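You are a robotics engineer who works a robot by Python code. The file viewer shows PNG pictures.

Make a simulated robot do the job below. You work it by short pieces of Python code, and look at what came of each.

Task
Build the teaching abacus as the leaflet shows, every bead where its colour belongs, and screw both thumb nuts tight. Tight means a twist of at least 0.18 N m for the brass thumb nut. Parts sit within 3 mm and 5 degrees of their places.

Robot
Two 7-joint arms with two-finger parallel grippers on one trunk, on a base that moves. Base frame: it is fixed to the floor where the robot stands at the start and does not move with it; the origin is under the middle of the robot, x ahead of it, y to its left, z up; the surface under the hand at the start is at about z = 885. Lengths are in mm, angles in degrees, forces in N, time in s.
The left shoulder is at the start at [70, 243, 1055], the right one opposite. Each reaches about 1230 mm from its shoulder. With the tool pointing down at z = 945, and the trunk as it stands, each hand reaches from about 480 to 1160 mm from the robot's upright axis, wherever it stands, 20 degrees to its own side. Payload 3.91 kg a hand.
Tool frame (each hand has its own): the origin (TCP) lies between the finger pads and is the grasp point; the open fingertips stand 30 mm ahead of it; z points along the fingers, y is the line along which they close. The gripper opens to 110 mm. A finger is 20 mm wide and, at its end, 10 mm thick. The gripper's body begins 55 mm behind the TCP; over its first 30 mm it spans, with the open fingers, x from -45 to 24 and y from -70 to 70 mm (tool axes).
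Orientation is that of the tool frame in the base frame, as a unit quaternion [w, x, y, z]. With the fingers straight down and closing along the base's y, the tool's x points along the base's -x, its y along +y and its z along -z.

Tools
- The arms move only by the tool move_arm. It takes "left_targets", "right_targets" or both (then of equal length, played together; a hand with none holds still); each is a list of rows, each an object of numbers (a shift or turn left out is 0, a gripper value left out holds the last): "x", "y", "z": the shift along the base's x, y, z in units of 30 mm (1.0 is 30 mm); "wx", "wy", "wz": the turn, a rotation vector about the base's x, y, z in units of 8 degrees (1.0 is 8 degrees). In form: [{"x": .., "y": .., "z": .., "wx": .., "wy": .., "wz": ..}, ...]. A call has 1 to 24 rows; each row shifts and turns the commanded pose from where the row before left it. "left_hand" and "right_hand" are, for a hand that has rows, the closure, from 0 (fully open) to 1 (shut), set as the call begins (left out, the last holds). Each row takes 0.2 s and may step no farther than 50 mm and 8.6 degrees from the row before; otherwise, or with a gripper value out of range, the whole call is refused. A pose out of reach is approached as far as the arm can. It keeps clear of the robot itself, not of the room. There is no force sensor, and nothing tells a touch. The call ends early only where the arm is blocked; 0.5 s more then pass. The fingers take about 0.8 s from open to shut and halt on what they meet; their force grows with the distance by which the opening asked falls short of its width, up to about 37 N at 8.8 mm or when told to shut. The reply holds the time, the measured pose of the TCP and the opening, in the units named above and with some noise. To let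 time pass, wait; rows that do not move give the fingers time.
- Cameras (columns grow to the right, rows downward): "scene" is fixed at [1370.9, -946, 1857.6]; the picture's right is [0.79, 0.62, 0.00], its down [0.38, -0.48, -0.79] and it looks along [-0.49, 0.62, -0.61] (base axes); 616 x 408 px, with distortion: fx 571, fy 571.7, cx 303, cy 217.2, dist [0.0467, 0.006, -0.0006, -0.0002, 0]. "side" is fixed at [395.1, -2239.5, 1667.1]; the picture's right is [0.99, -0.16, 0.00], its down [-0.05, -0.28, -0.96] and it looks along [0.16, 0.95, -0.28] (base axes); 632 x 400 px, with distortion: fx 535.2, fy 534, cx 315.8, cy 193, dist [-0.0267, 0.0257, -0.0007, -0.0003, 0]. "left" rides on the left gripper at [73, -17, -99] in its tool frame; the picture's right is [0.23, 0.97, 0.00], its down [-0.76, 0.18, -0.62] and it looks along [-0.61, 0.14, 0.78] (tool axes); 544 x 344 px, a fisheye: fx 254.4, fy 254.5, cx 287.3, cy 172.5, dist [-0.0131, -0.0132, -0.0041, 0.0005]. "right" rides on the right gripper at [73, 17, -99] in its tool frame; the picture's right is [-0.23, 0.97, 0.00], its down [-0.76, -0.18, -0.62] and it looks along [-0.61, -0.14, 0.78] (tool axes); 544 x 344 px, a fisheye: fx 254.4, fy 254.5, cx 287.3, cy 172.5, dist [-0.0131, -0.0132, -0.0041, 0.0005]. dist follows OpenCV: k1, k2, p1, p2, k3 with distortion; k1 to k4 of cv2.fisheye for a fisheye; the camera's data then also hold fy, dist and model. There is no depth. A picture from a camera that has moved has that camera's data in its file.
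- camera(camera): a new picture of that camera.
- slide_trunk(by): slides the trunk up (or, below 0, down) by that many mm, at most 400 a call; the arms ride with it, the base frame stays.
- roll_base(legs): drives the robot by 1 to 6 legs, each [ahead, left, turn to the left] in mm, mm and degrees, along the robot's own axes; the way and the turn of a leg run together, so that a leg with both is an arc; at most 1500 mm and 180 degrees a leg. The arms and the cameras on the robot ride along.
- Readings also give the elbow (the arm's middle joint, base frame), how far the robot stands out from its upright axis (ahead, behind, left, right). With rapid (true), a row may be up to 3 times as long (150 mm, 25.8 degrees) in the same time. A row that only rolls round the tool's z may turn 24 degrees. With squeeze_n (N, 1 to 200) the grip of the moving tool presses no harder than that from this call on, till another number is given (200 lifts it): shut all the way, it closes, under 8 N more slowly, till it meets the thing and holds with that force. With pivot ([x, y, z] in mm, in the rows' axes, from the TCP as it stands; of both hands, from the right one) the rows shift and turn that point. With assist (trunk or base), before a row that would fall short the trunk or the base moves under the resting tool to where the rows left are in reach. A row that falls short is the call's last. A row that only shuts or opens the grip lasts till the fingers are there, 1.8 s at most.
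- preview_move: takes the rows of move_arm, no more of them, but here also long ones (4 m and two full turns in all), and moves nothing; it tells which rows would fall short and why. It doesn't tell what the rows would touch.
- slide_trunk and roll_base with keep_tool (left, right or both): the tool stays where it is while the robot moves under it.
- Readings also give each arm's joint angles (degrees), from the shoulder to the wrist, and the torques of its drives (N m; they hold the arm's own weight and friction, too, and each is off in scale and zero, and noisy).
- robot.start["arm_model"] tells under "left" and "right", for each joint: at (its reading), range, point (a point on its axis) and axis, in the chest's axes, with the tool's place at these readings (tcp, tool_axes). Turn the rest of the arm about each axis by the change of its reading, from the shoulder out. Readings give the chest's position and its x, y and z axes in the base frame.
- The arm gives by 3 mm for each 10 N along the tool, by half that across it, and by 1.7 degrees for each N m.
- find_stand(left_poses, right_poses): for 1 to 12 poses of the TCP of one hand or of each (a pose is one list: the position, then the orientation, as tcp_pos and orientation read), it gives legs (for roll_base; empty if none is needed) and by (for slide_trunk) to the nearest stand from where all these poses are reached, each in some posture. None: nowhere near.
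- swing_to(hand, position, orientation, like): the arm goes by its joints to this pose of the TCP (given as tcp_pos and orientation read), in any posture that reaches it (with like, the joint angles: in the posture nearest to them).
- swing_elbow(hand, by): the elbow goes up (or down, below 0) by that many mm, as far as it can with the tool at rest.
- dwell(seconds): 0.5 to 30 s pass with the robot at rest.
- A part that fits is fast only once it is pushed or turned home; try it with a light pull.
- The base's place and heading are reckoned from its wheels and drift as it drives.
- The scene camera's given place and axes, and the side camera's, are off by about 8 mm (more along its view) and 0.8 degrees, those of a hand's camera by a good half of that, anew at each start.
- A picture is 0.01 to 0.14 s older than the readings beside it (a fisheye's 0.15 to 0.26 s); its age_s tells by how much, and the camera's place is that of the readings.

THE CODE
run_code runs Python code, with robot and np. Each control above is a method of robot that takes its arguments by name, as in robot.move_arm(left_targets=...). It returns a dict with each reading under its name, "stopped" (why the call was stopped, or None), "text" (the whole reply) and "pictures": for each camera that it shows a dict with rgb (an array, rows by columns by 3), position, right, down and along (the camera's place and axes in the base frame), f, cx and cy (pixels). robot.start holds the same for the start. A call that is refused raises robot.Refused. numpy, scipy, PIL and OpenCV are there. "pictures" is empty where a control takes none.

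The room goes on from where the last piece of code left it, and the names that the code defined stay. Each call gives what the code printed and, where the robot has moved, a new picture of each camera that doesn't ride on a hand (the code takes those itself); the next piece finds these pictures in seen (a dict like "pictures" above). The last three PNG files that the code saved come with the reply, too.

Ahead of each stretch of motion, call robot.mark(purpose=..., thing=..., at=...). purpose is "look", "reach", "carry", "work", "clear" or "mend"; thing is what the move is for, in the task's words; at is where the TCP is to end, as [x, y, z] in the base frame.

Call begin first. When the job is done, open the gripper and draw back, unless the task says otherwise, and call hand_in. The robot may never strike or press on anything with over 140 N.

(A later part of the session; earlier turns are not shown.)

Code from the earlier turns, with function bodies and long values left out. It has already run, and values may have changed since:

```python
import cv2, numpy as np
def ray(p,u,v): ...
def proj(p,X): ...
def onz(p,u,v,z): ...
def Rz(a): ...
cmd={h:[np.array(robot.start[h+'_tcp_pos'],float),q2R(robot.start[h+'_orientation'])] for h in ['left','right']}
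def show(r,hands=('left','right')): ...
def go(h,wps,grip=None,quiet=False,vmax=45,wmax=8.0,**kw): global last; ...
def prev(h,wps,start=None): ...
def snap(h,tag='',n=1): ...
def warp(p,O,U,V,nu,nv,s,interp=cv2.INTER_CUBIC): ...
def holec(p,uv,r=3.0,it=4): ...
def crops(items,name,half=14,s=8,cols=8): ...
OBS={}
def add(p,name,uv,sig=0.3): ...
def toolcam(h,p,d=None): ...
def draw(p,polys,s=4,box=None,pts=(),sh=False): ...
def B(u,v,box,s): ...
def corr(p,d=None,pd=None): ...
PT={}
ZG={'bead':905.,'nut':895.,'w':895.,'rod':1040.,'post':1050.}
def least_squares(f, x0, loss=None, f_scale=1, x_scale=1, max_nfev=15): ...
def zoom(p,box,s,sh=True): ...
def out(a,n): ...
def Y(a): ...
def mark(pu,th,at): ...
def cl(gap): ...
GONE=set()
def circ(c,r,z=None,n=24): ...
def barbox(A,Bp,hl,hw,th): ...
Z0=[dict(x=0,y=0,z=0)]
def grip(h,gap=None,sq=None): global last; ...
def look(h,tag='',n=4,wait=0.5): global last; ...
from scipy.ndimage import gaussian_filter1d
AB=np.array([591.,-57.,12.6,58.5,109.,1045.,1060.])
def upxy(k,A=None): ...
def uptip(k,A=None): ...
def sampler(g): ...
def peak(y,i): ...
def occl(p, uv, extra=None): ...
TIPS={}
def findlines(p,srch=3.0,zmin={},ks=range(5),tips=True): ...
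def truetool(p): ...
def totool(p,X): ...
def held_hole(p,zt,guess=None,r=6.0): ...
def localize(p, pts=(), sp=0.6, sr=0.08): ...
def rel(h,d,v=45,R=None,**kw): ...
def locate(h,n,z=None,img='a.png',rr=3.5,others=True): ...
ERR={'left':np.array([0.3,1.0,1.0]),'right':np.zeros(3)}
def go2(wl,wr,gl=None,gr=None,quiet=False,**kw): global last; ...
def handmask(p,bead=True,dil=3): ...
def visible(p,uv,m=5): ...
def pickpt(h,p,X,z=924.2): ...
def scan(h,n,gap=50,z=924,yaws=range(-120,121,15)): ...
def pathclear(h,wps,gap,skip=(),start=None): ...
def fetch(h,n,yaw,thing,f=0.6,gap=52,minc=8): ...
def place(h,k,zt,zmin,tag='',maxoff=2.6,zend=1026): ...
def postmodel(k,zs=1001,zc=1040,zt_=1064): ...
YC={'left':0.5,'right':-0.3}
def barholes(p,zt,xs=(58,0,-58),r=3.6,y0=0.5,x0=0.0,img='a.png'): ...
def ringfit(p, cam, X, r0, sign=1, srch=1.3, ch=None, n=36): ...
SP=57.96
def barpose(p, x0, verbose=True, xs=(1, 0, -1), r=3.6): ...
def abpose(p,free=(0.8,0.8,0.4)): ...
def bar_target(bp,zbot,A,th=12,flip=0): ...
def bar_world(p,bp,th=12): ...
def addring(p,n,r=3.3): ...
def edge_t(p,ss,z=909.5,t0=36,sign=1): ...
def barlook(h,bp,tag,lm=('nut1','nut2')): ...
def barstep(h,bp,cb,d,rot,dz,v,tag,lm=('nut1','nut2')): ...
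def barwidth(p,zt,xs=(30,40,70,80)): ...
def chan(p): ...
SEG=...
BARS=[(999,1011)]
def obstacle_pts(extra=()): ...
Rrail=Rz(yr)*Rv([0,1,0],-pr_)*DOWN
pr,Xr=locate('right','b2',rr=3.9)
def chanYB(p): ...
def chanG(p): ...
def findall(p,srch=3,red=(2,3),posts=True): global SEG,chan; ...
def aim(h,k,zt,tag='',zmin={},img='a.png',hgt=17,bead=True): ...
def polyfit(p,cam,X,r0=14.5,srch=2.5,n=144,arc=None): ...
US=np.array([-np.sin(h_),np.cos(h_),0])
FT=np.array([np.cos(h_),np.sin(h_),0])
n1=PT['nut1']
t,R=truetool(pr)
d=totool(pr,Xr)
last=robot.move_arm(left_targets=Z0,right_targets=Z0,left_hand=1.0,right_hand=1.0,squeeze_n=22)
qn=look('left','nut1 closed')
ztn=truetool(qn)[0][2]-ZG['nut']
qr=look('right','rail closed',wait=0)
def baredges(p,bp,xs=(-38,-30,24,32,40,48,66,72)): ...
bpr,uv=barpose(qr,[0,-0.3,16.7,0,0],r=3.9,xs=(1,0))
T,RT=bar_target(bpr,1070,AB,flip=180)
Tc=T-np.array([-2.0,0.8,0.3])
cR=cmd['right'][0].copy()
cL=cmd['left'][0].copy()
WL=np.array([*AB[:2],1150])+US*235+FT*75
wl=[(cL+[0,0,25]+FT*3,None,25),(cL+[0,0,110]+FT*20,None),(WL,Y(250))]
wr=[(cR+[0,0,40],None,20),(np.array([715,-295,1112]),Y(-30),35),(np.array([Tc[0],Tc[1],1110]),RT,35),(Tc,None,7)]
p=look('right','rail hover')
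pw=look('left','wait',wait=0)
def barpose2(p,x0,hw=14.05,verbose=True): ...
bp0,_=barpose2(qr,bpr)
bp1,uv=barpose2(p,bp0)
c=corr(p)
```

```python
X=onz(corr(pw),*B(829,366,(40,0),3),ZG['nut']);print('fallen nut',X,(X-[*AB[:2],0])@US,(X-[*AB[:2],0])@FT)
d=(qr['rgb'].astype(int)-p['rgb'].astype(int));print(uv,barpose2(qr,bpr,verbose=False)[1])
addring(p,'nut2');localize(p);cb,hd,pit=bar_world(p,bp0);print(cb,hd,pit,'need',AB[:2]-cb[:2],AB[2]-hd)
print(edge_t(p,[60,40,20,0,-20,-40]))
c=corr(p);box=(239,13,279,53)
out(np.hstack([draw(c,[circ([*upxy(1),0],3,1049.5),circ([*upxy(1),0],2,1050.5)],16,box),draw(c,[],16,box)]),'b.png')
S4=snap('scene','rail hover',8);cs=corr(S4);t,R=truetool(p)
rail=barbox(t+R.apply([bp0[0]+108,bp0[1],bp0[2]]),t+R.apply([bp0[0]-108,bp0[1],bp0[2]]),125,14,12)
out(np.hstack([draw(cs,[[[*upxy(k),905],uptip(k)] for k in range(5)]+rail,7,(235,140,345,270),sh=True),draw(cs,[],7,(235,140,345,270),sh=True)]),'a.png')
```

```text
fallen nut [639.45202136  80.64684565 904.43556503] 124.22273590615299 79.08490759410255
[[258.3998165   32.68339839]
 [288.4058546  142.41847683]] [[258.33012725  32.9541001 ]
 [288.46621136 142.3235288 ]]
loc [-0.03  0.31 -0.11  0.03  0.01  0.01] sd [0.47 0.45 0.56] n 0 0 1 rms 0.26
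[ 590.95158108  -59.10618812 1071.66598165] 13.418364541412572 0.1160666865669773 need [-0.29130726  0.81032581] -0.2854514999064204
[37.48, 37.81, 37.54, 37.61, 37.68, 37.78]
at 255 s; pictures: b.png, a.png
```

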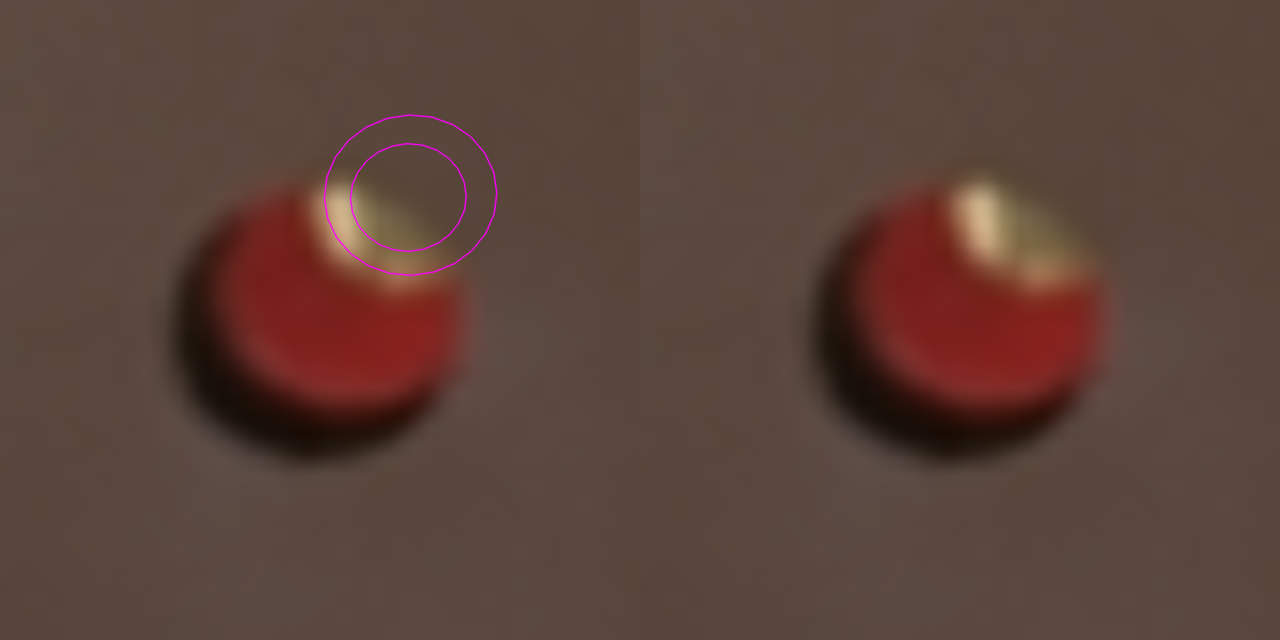

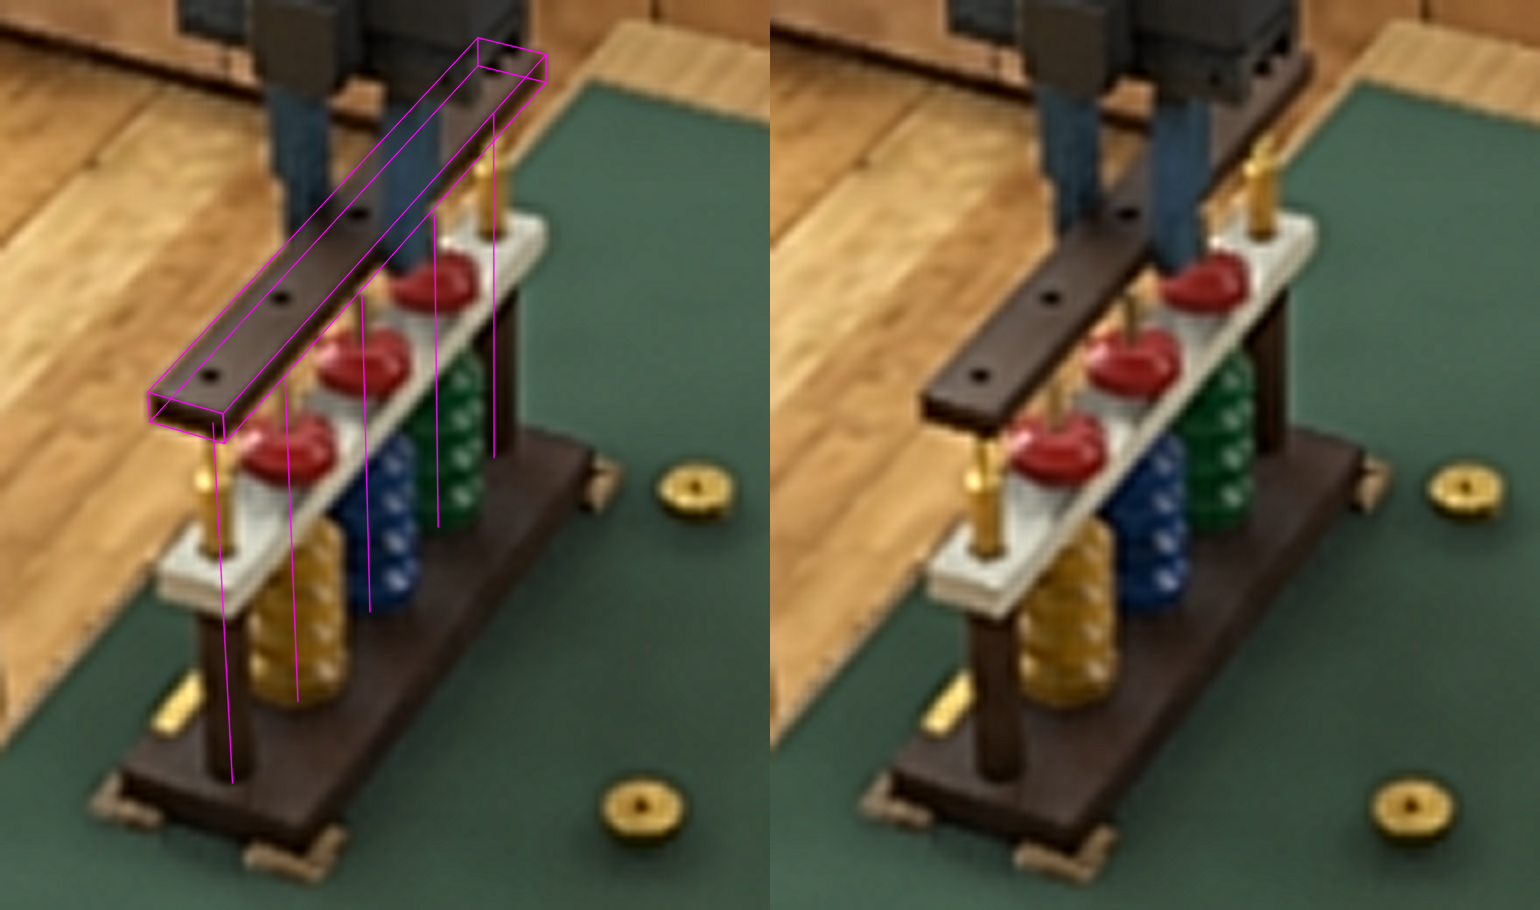

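```python
def railstep(cb,d,rot,dz,v,tag):
    c0=cmd['right'][0]+[d[0],d[1],0];Rn=Rz(rot)*cmd['right'][1]
    w=[(c0+[0,0,-1.5],Rn,5)] if (np.hypot(*d)>0 or rot) else []
    go('right',w+[(c0+[0,0,-dz],Rn,v)])
    p=look('right',tag);bp,uv=barpose2(p,bp0);addring(p,'nut2');localize(p);cb2,hd,pit=bar_world(p,bp0);lag=dz-(cb[2]-cb2[2])
    mv=np.abs(uv-uv0).max();ok=lag<2.2 and mv<1.5
    print(cb2.round(2),'need',(AB[:2]-cb2[:2]).round(2),round(AB[2]-hd,2),'lag',round(lag,2),'holes moved px',round(mv,2),ok,last['right_joint torques'])
    c=corr(p);box=(239,13,279,53)
    out(np.hstack([draw(c,[circ([*upxy(1),0],3,1049.5),circ([*upxy(1),0],2,1050.5)],12,box),draw(c,[],12,box)]),'b.png')
    s=snap('scene',tag,6);out(zoom(s,(235,140,345,270),7),'a.png')
    return ok,p,cb2,hd
uv0=uv
ok,p,cb,hd=railstep(cb,(-0.5,0.4),-0.28,12,2.7,'rail studs')
```

```text
right tcp [ 590.   -59.2 1087. ] err [-2.4 -0.2 -0. ] rot err [-0.04  0.32  0.17] gap 27.5 q [118.8  38.  -95.3 119.6 -64.3  90.  -22.3]
t 256.5 stopped None
cam-tool [ 589.6  -59.4 1087.8] vs cmd [-2.8 -0.3  0.7] [-0.07  0.33  0.18]
rail [ 0.71 -0.14 15.61  0.31 -1.95] sd [0.06 0.05 0.16 0.07 0.34] 14
loc [ 0.67  0.34  0.24  0.02 -0.07  0.03] sd [0.47 0.44 0.56] n 0 0 1 rms 0.61
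[ 590.01  -58.67 1059.7 ] need [0.65 0.37] 0.17 lag 0.03 holes moved px 0.13 True [36.3, -8.59, 17.54, -8.42, 0.12, -0.13, 0.48]
at 257 s; pictures: scene, side, b.png, a.png
```

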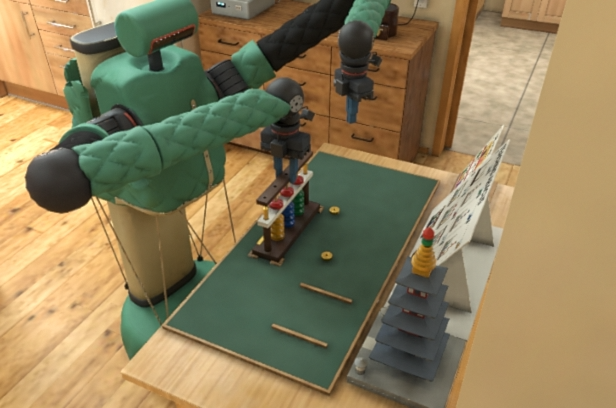

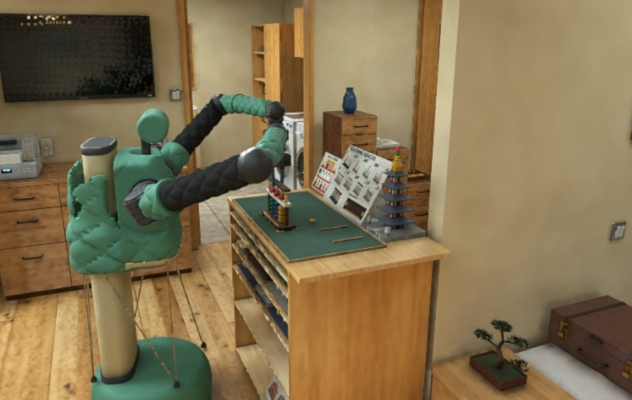

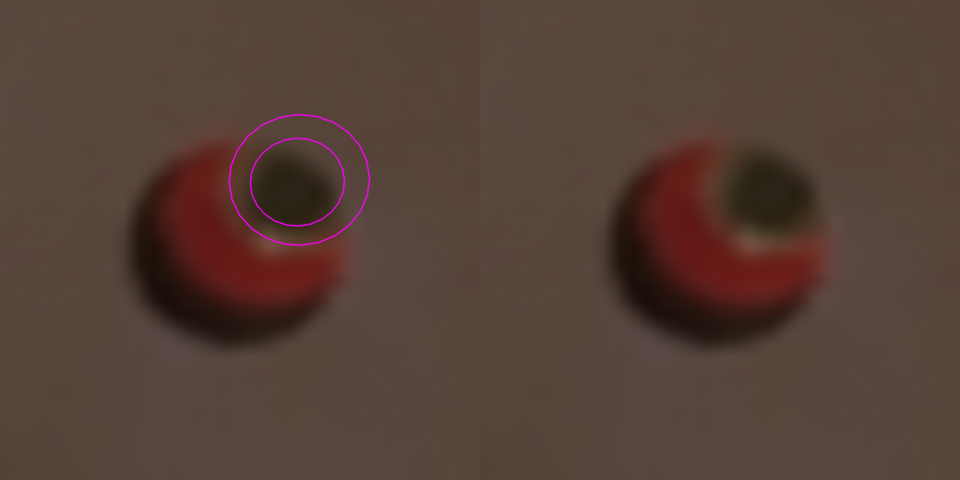

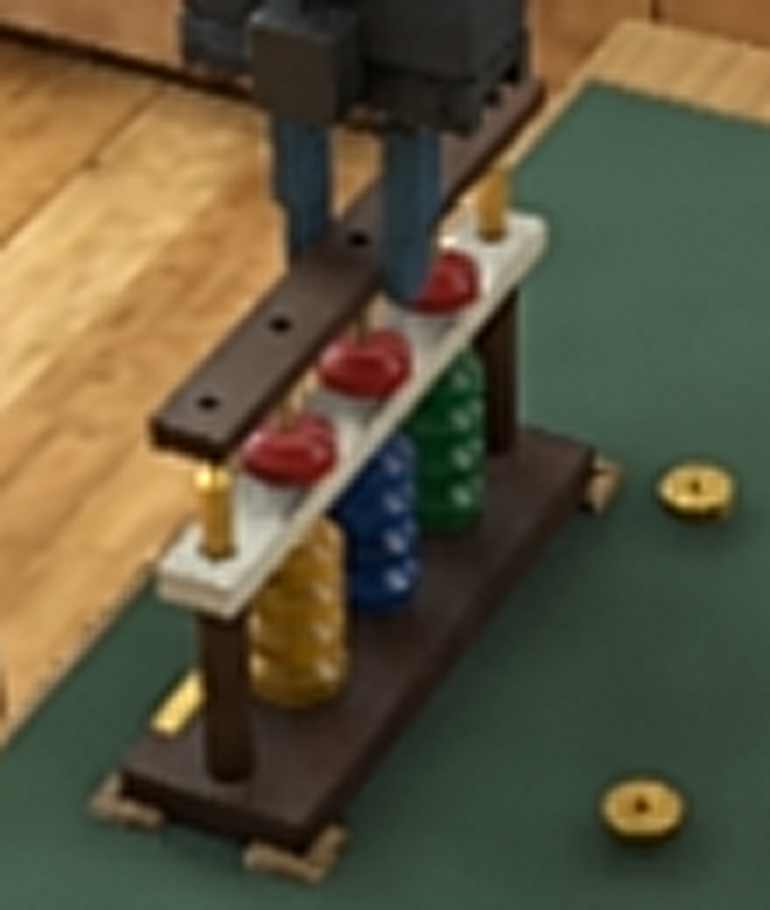

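```python
ok,p,cb,hd=railstep(cb,(0.2,0.1),0.08,22,3.2,'rail seat')
```

```text
right tcp [ 590.4  -59.3 1069.7] err [-2.2 -0.4  4.7] rot err [-0.   -0.    0.09] gap 27.5 q [117.5  38.2 -95.9 120.5 -66.1  89.  -21.8]
t 258.8 stopped None
cam-tool [ 590.4  -59.3 1069.8] vs cmd [-2.2 -0.4  4.8] [-0.06  0.08  0.06]
rail [ 0.54 -0.22 16.18  0.06 -1.08] sd [0.07 0.04 0.16 0.06 0.33] 15
loc [ 0.16  0.44 -0.06  0.04 -0.01  0.02] sd [0.46 0.43 0.55] n 0 0 1 rms 0.34
[ 590.28  -58.49 1041.43] need [0.38 0.19] 0.22 lag 3.73 holes moved px 0.28 False [32.62, -9.29, 14.25, -6.65, 0.63, 0.36, 0.34]
at 259 s; pictures: scene, side, b.png, a.png
```

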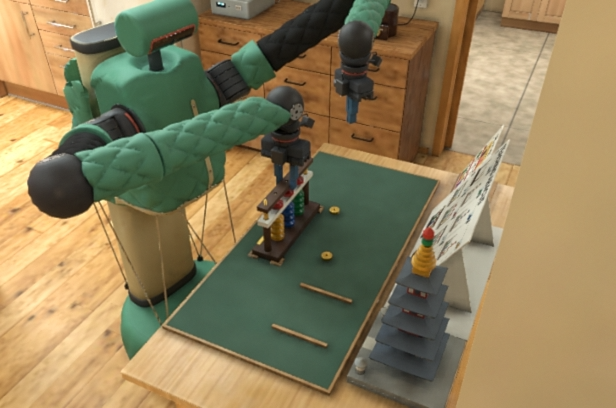

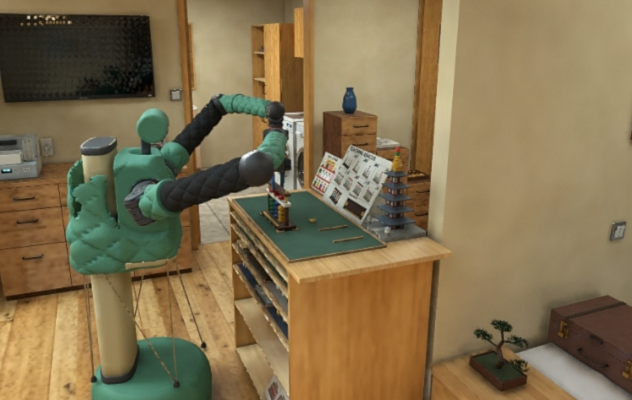

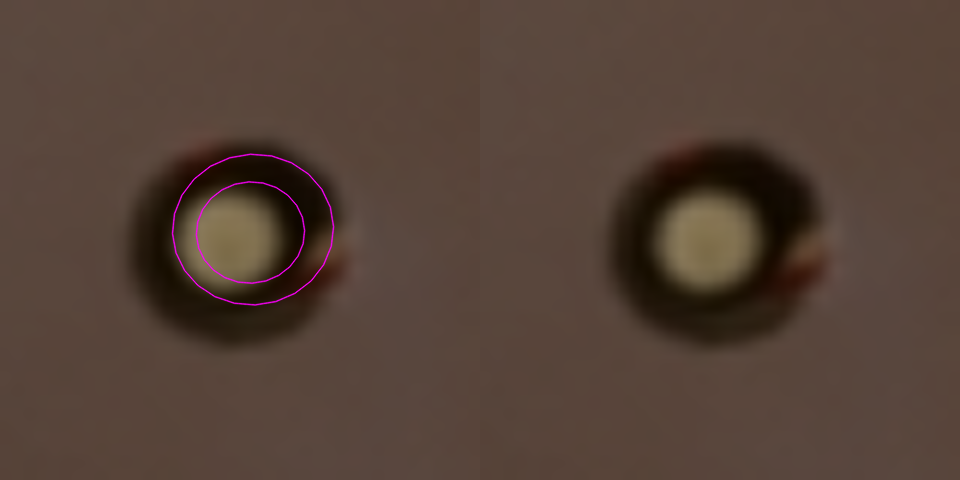

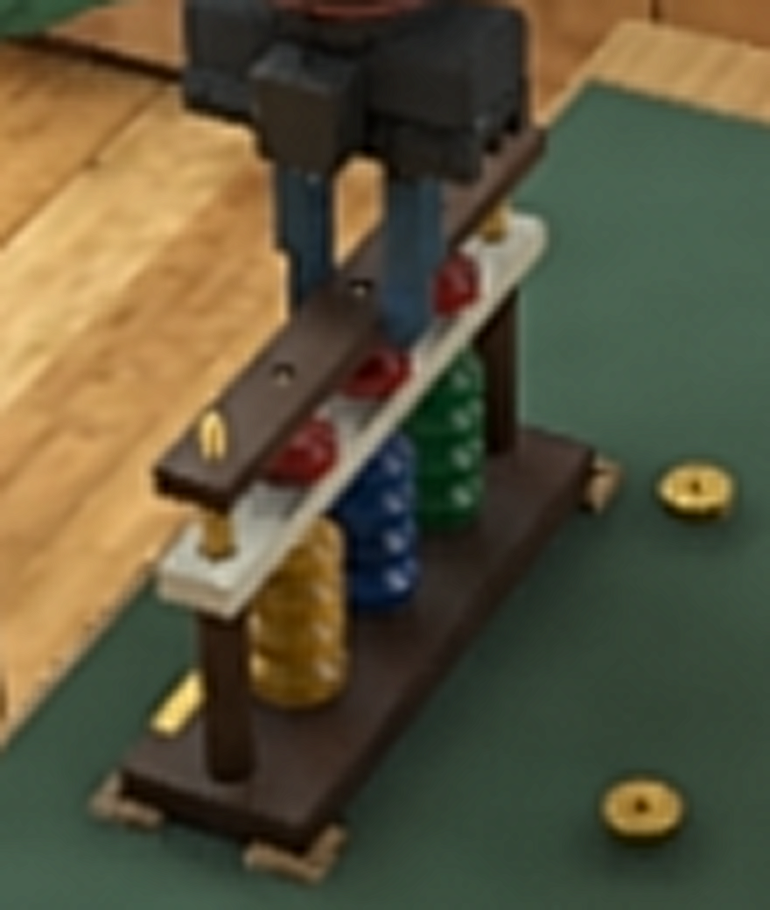

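```python
c0=cmd['right'][0].copy();mark('clear','dark rail',c0+[0,0,50])
rel('right',[0,0,3.5],grip=cl(46),quiet=True);grip('right',46)
p=look('right','rail rel');out(zoom(p,(40,0,544,230),3),'a.png')
BARS.append((1041,1053))
PT['nut1']=X.copy();GONE.discard('nut1')
for key in [k for k in OBS if k[1]=='nut1']: OBS[(key[0],'nutold')]=OBS.pop(key)
PT['nutold']=n1.copy();GONE.add('nutold');add(pw,'nut1',holec(pw,B(829,366,(40,0),3),2.2),0.3);PT['nut1']=onz(corr(pw),*OBS[(pw['id'],'nut1')][0],ZG['nut'])
scan('left','nut1',42,923,range(130,271,10));scan('right','nut2',42,923,range(-96,60,30))
polyfit(pw,corr(pw),PT['nut1'],13.6)
out(warp(corr(pw),PT['nut1']+[22,22,0],[0,-1,0],[-1,0,0],44,44,12),'b.png')
```

```text
right tcp [ 589.8  -59.1 1069. ] err [-2.8 -0.2  0.5] rot err [-0.18  0.14  0.09] gap 45.7 q [117.6  38.2 -95.8 120.5 -66.   89.1 -21.8]
t 260.3 stopped None
cam-tool [ 590.2  -58.8 1069.1] vs cmd [-2.4  0.2  0.5] [-0.15  0.16  0.02]
nut1 left: 130:1bo 140:2bo 150:5bo 160:10fi 170:15bo 180:16bo 190:18bo 200:19bo 210:16bo 220:15bo 230:14fi 240:9fi 250:4fi 260:0bo 270:0bo 
nut2 right: -96:54bo -66:57bo -36:57ca -6:26ca 24:15ca 54:20ca 
r 13.93 centre shift [0.11 0.83] (amp, flat normal azimuth) {8: (0.122, 40.4), 10: (0.07, 5.4), 12: (0.101, 14.4), 14: (0.075, 11.9), 16: (0.053, 12.7)}
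at 261 s; pictures: scene, side, a.png, b.png
```

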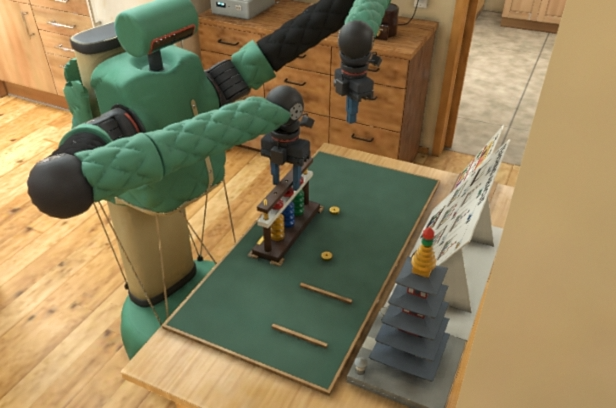

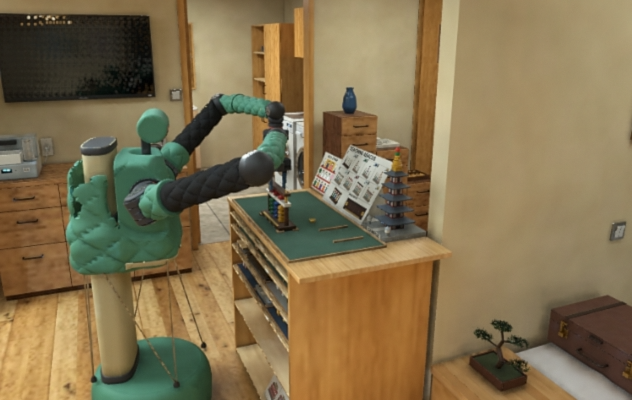

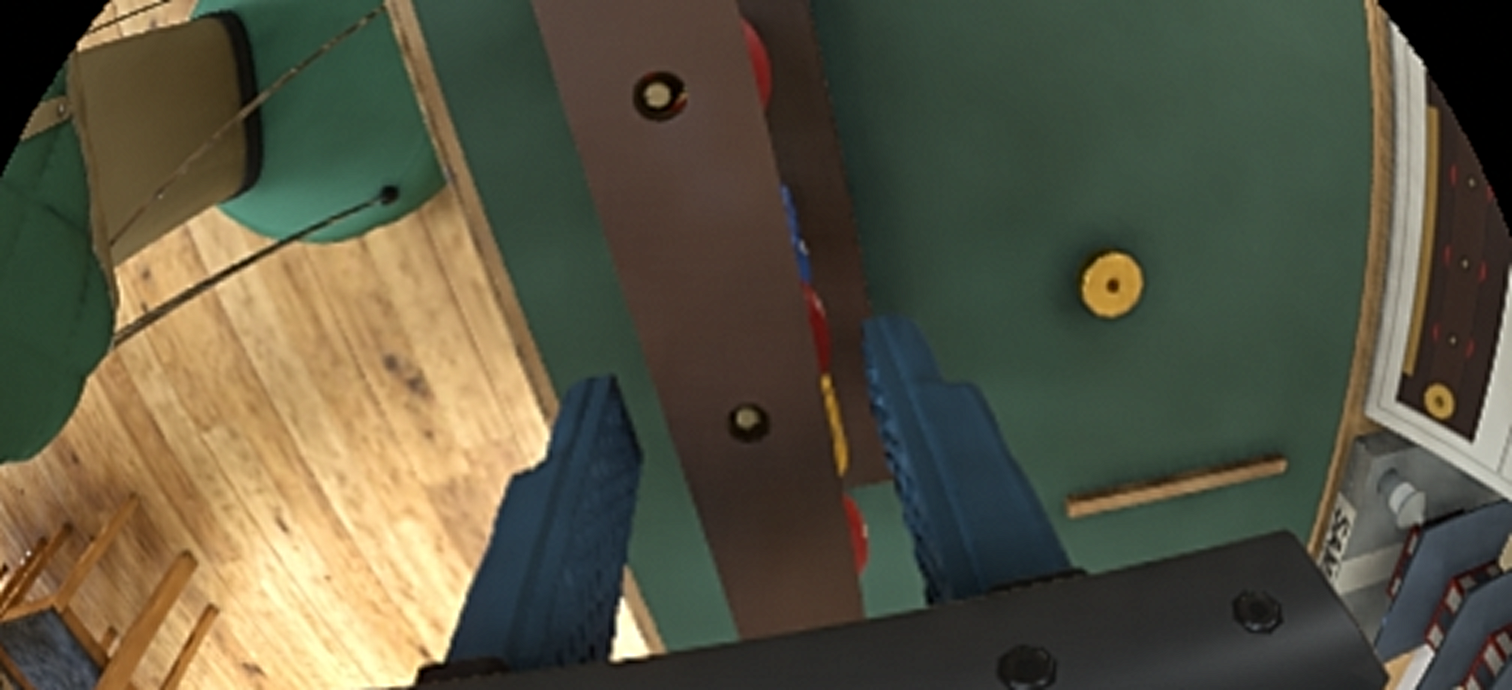

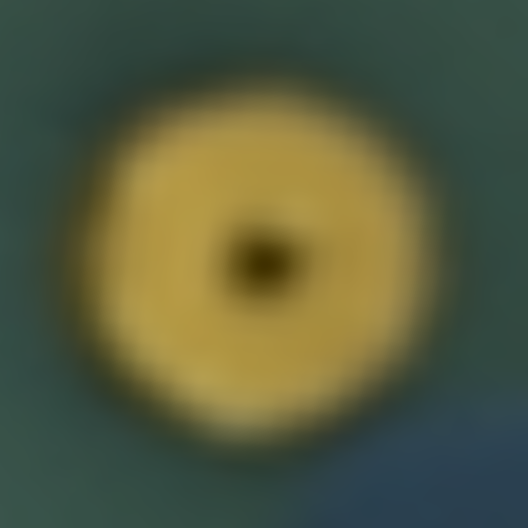

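```python
n2=PT['nut2'];n1=PT['nut1'];c0=cmd['right'][0].copy()
wr=[(np.array([c0[0],c0[1],1100]),None,32),(np.array([n2[0]-12,n2[1],1090]),Y(-30)),(np.array([n2[0]+1.5,n2[1],1020]),Y(-6)),(np.array([n2[0]+1.5,n2[1]-0.5,958]),None,22)]
wl=[(np.array([n1[0]+3,n1[1]+8,1080]),Y(205),30),(np.array([n1[0]+1,n1[1]-1,1020]),Y(195),30),(np.array([n1[0]+1,n1[1]-1,965]),None,20)]
print(pathclear('right',wr[1:]+[([n2[0],n2[1],923],None)],42,('nut2',),(wr[0][0],cmd['right'][1])),pathclear('left',wl+[([n1[0],n1[1],923],None)],42,('nut1',)))
prev('right',wr);prev('left',wl)
mark('reach','thumb nut',[n2[0],n2[1],924]);go2(wl,wr,gl=cl(42),gr=cl(42))
pr,Xr=locate('right','nut2',rr=3.2);polyfit(pr,corr(pr),Xr,13.5)
pl,Xl=locate('left','nut1',rr=3.2,img='b.png');polyfit(pl,corr(pl),Xl,13.5)
out(np.hstack([warp(corr(x),X_+[22,22,0],[0,-1,0],[-1,0,0],44,44,12) for x,X_ in((pl,Xl),(pr,Xr))]),'c.png')
```

```text
(13.4, 'fing', array([ 640.,  -67., 1096.])) (18.9, 'body', array([639.,  80., 923.]))
every row is in reach
every row is in reach
left tcp [640.1  80.1 965.2] err [-0.   0.6  0.2] rot err [-0.04  0.34  0.06] gap 42.1 q [ 117.    38.2 -108.5  119.1  -72.2   79.    90.8]
right tcp [735.9 -81.4 959.2] err [-2.1  0.4  1.2] rot err [-0.34  0.13  0.27] gap 41.7 q [ 102.7   36.6  -94.6  106.5  -80.    90.1 -104.7]
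t 264.6 stopped None
cam-tool [736.  -81.3 958.9] vs cmd [-2.   0.5  0.9] [-0.35 -0.    0.29]
nut2 model [736.5 -81.3 904.4] seen [736.6 -81.2 904.4] in tool [-0.5  0.4 54.5]
r 13.44 centre shift [0.17 0.02] (amp, flat normal azimuth) {8: (0.008, 10.4), 10: (0.039, 20.1), 12: (0.148, 24.8), 14: (0.03, 17.4), 16: (0.013, 10.9)}
cam-tool [639.7  79.8 964.8] vs cmd [-0.4  0.3 -0.2] [-0.1   0.3   0.07]
nut1 model [639.1  80.5 904.4] seen [639.   80.6 904.4] in tool [-0.2 -1.  60.4]
r 13.53 centre shift [0.18 0.07] (amp, flat normal azimuth) {8: (0.029, 17.0), 10: (0.054, 10.5), 12: (0.121, 2.5), 14: (0.037, 23.1), 16: (0.042, 9.0)}
at 266 s; pictures: scene, side, a.png, b.png, c.png
```

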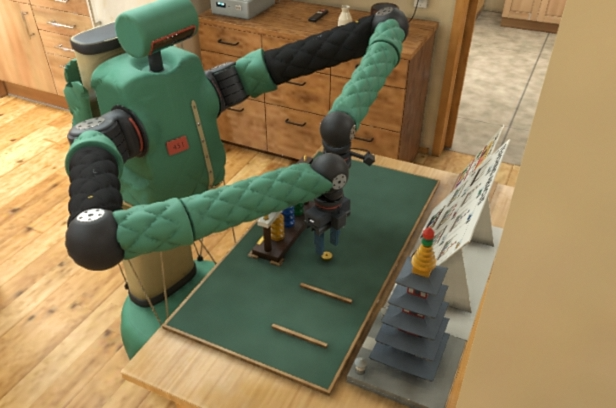

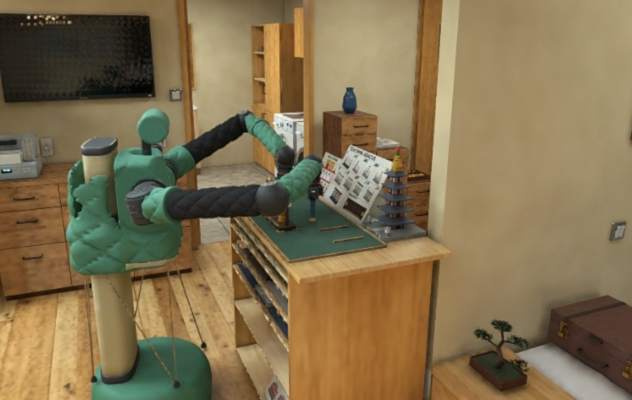

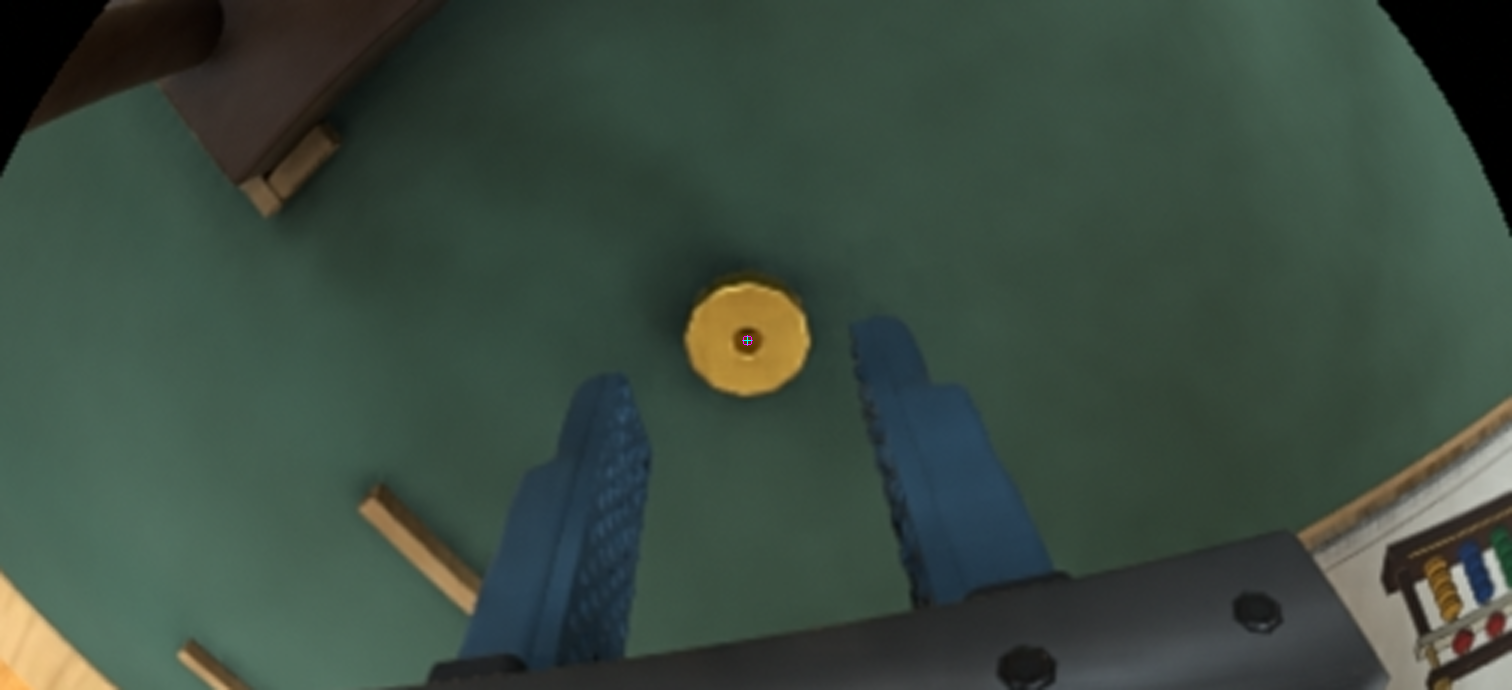

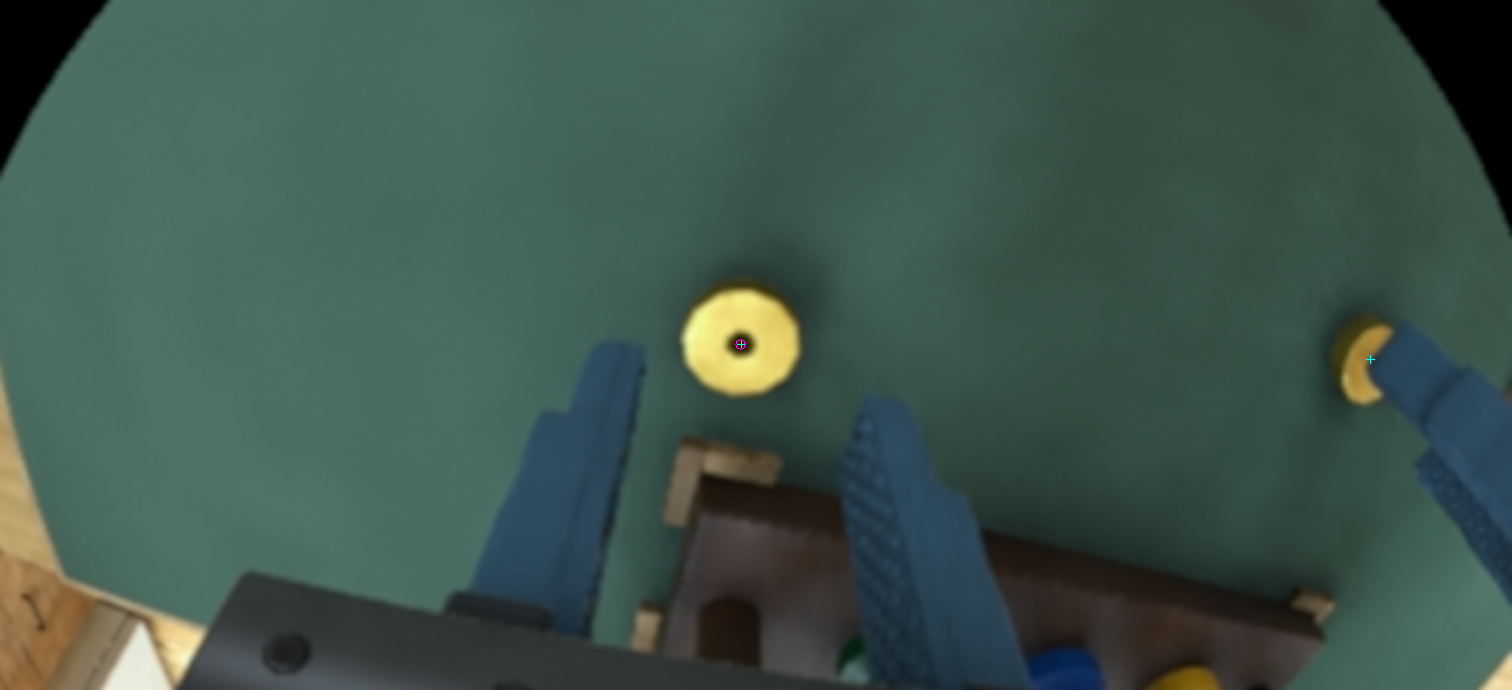

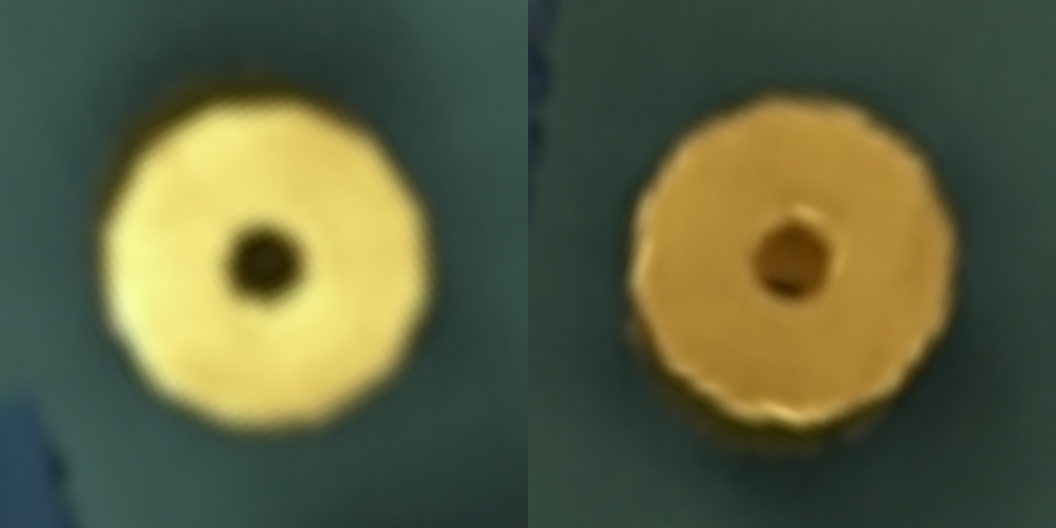

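```python
c=pickpt('right',pr,Xr,923.2)
go('right',[(c+[0,0,8],Y(-5.6),15),(c,None,4)],quiet=True);grip('right',None,28)
q=look('right','nut2 closed');GONE.add('nut2');ztn=truetool(q)[0][2]-ZG['nut']
def nutpose(p,X0,verbose=True):
    # top face outline (mean radius 13.45) and hole, in the tool frame
    tc=toolcam(p['cam'],p);X=np.array(X0,float);u=holec(p,proj(tc,X)[0],5.6,5);X=onz(tc,*u,X[2]);Xc,r,res=ringfit(p,tc,X,3.25,srch=0.9)
    if verbose: print('nut hole',X.round(2),Xc.round(2),'r',round(r,2),'px',u.round(2))
    return X,u
Xn,u0=nutpose(q,[0,-0.3,ztn]);polyfit(q,toolcam('right',q),Xn,13.5)
mark('carry','thumb nut',[*upxy(4),1098]);rel('right',[0,0,20],10)
q2=look('right','nut2 lifted',wait=1.0);Xn2,u1=nutpose(q2,Xn);polyfit(q2,toolcam('right',q2),Xn2,13.5);print(last['right_finger_gap'])
out(np.hstack([zoom(q,(230,90,350,200),6),zoom(q2,(230,90,350,200),6)]),'b.png')
```

```text
right tcp [736.1 -82.2 924.6] err [-2.5 -1.1  1.4] rot err [0.   0.   0.33] gap 26.1 q [ 100.4   36.9  -95.4  107.   -82.3   88.2 -105. ]
t 267.8 stopped None
cam-tool [736.3 -82.6 924.6] vs cmd [-2.3 -1.4  1.4] [-0.04  0.03  0.31]
nut hole [-0.35 -0.28 20.2 ] [-0.01 -0.21 20.2 ] r 3.29 px [288.49 139.76]
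r 13.46 centre shift [0.51 0.26] (amp, flat normal azimuth) {8: (0.163, 31.8), 10: (0.112, 1.8), 12: (0.155, 2.9), 14: (0.02, 15.6), 16: (0.027, 17.9)}
right tcp [734.6 -81.5 943.5] err [-4.  -0.4  0.3] rot err [0.01 0.11 0.44] gap 26.1 q [ 101.7   36.8  -95.2  106.8  -81.    88.9 -105.2]
t 269.1 stopped None
cam-tool [735.6 -81.4 943.6] vs cmd [-2.9 -0.3  0.4] [0.   0.11 0.33]
nut hole [-0.09 -0.01 20.2 ] [-0.05 -0.19 20.2 ] r 3.27 px [288.88 139.26]
r 13.49 centre shift [ 0.35 -0.02] (amp, flat normal azimuth) {8: (0.209, 31.9), 10: (0.022, 30.4), 12: (0.2, 3.8), 14: (0.078, 4.9), 16: (0.039, 20.2)}
26.1
at 270 s; pictures: scene, side, b.png
```

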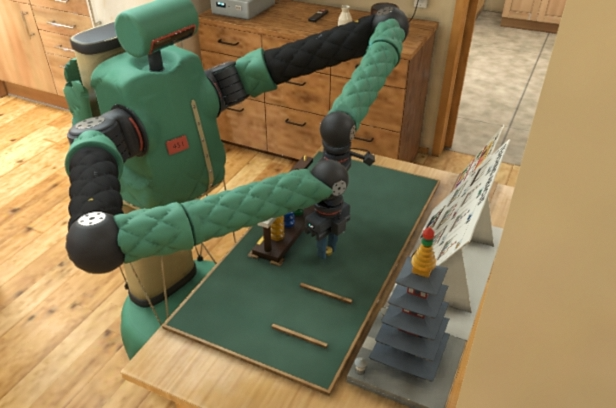

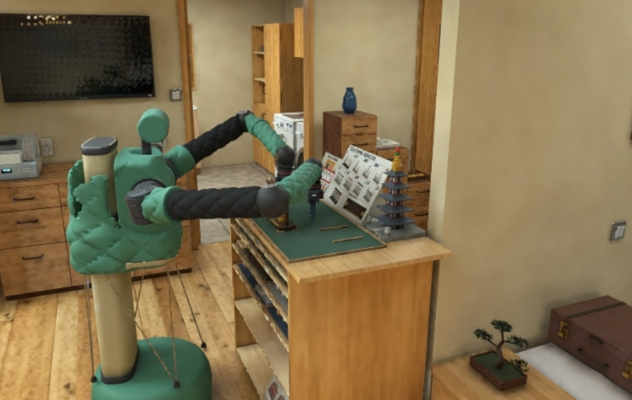

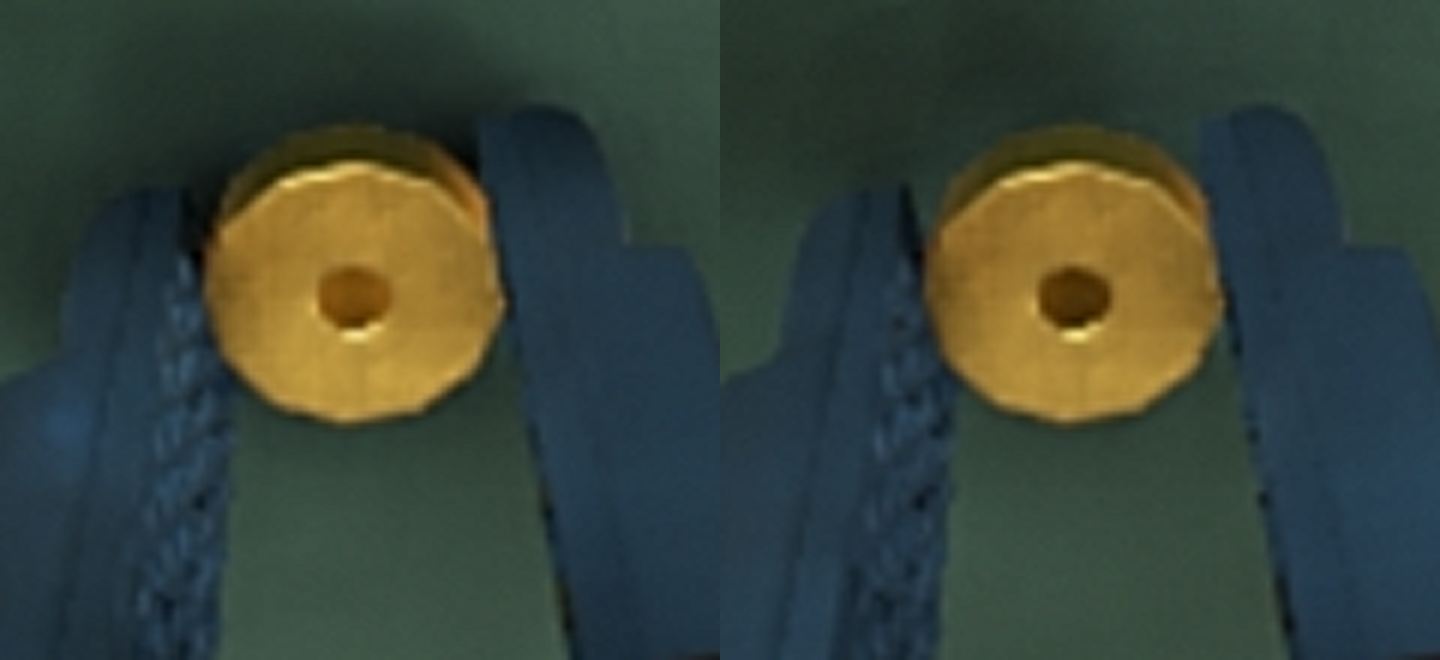

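```python
Xn=np.array([-0.05,-0.2,20.2]);ERR['right']=np.array([-2.5,0.0,0.6]);RN=Y(35)
def nut_target(h,k,Xn,zb,R): return np.array([*upxy(k),zb])-R.apply(Xn+[0,0,12])-ERR[h]
T=nut_target('right',4,Xn,1066.5+33,RN);c0=cmd['right'][0].copy()
wp=[(c0+[0,0,90],None),(np.array([690,-115,1135]),Y(15)),(T+[0,0,6],RN),(T,None,6)]
print(pathclear('right',wp,26));go('right',wp)
ph=look('right','nut2 high');Xn2,u=nutpose(ph,Xn)
def railmodel(dt=0,ds=0,z=1053):
    c=np.array([*AB[:2],z])+FT*dt+US*ds
    return barbox(c-US*108,c+US*108,125,14.05,12)[:1]+[circ([*(c+US*s)[:2],0],3.9,z) for s in(-108,-58,0,58,108)]
c=corr(ph);out(draw(c,railmodel()+[circ([*upxy(k),0],2.2,1066) for k in(0,4)],4,(150,20,544,220),sh=True),'a.png')
```

```text
(28.1, 'cam', array([739., -81., 943.]))
right tcp [ 616.1 -163.  1132.3] err [-1.4  0.3  1.2] rot err [0.18 0.18 0.06] gap 26.1 q [ 110.6   47.5  -82.1  117.5  -66.9  103.3 -141.5]
t 273.0 stopped None
cam-tool [ 615.5 -162.7 1132.3] vs cmd [-2.   0.5  1.2] [0.16 0.1  0.09]
nut hole [-0.09 -0.12 20.2 ] [-0.08 -0.12 20.2 ] r 3.25 px [288.67 139.3 ]
at 274 s; pictures: scene, side, a.png
```

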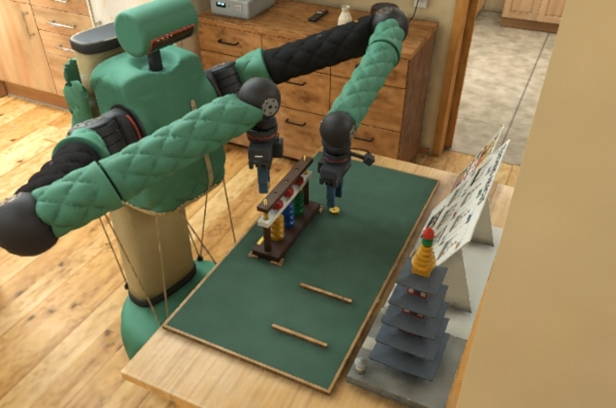

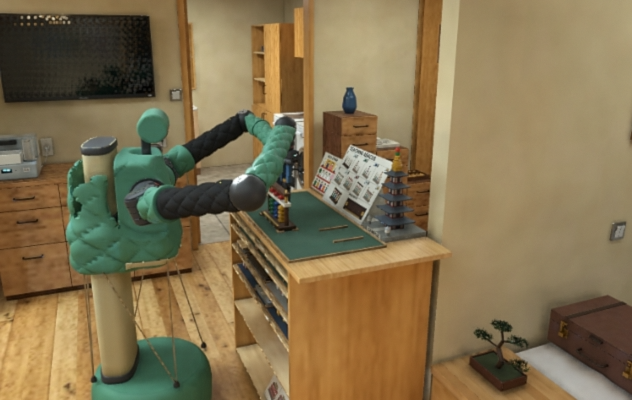

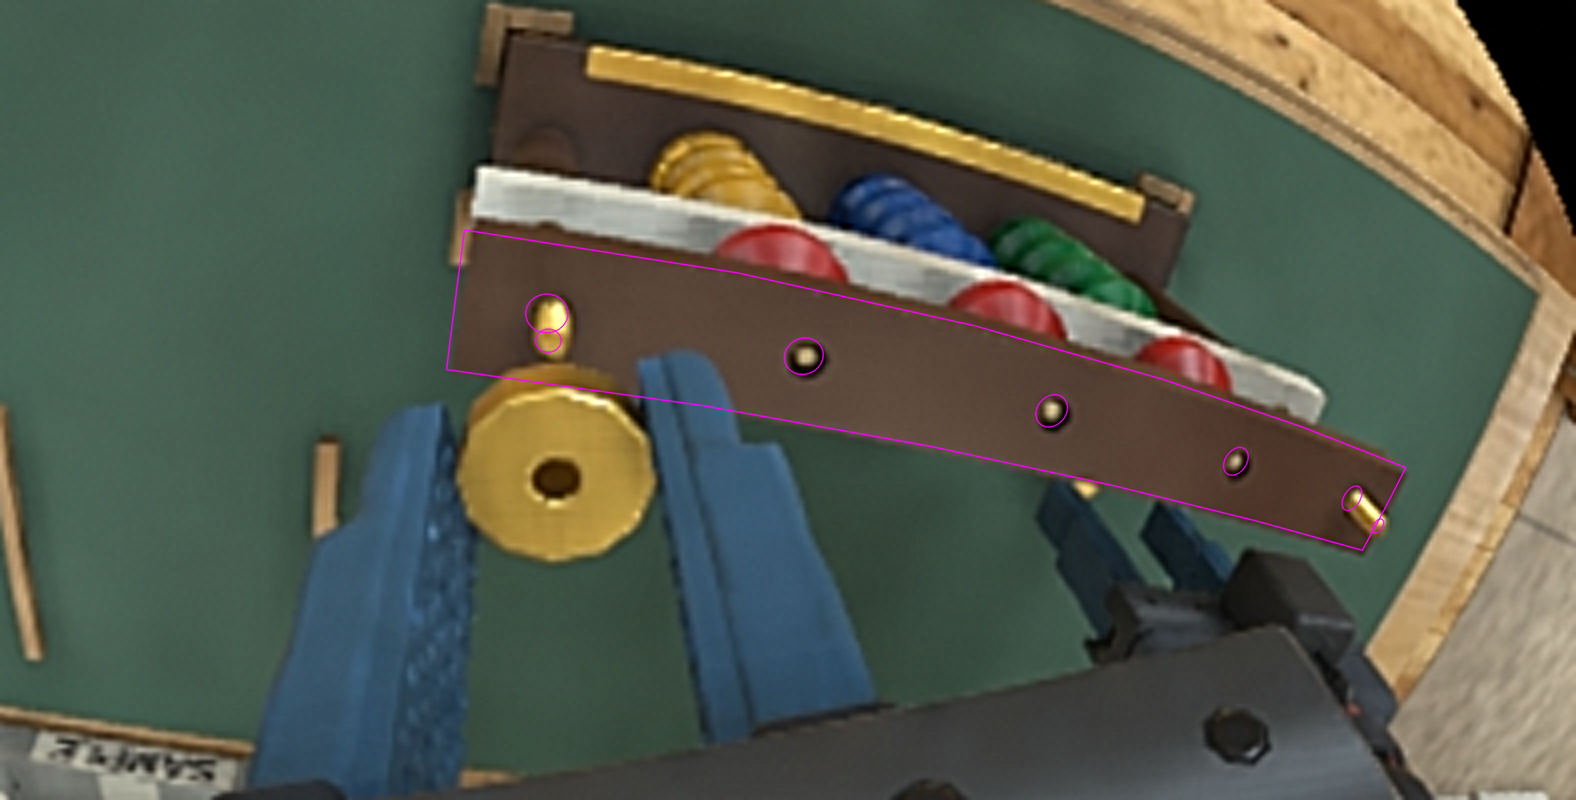

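```python
def brightc(p,uv,r=3.0):
    q=dict(p);q['rgb']=255-p['rgb'][...,1:2].repeat(3,2);return holec(q,uv,r,5)
for k in(1,2,3): PT['tip%d'%k]=np.array([*upxy(k),1050.3]);GONE.add('tip%d'%k)
def studloc(p,ks=(1,2,3),studs=(0,4),img='b.png',mask=True):
    global SEG,chan
    handmask(p,False,0)
    if mask:
        tc=toolcam(p['cam'],p);cv2.fillConvexPoly(p['mask'],cv2.convexHull(proj(tc,np.vstack([circ([0,0,0],13.9,z) for z in(20,32.5)])).round().astype(np.int32)),255)
    for it in range(2):
        c=corr(p);its=[]
        for k in ks:
            n='tip%d'%k;uv=proj(c,PT[n])[0];OBS.pop((p['id'],n),None)
            if occl(p,uv) or occl(p,uv+[3,0]) or occl(p,uv-[3,0]) or occl(p,uv+[0,3]): continue
            D=np.linalg.norm(PT[n]-c['position']);u=brightc(p,uv,2.3/D*254);add(p,n,u,0.3);its.append((p,u,n))
        chan=chanYB;SEG={'rod':[],'post':[(3.0,z) for z in(1056,1058,1060,1062)]};findlines(p,2.5,ks=studs)
        localize(p)
    c=corr(p)
    for k in studs:
        uv=proj(c,[*upxy(k),1066])[0]
        if visible(p,uv): its.append((p,uv,'stud'))
    if img: crops(its,img,12,10)
    print({n:(proj(c,PT[n])[0]-uv).round(2) for (i,n),(uv,s) in OBS.items() if i==p['id']},[(k,(proj(c,uptip(k))[0]-uv).round(2)) for k,uv,_ in TIPS[p['id']]])
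def nutoff(p,k,Xn):
    t,R=truetool(p);Wb=t+R.apply(Xn+[0,0,12]);off=upxy(k)-Wb[:2];print('need',off.round(2),'nut bottom',round(Wb[2],1),'true-cmd',(t-p['cmd'][0]).round(2));return off,Wb[2]
studloc(ph);off,zb=nutoff(ph,4,Xn)
```

```text
loc [-0.18 -0.88 -0.72 -0.07  0.02 -0.04] sd [0.31 0.24 0.34] n 8 1 3 rms 0.55
loc [-0.17 -0.8  -0.81 -0.07  0.03 -0.04] sd [0.31 0.24 0.34] n 8 1 3 rms 0.55
{'tip1': array([-0.2 , -0.34]), 'tip2': array([-0.05, -0.01]), 'tip3': array([-0.02, -0.16])} [(0, array([0.43, 0.61]))]
need [-0.23  0.4 ] nut bottom 1099.2 true-cmd [-2.2  -0.45  0.29]
at 274 s; pictures: b.png
```

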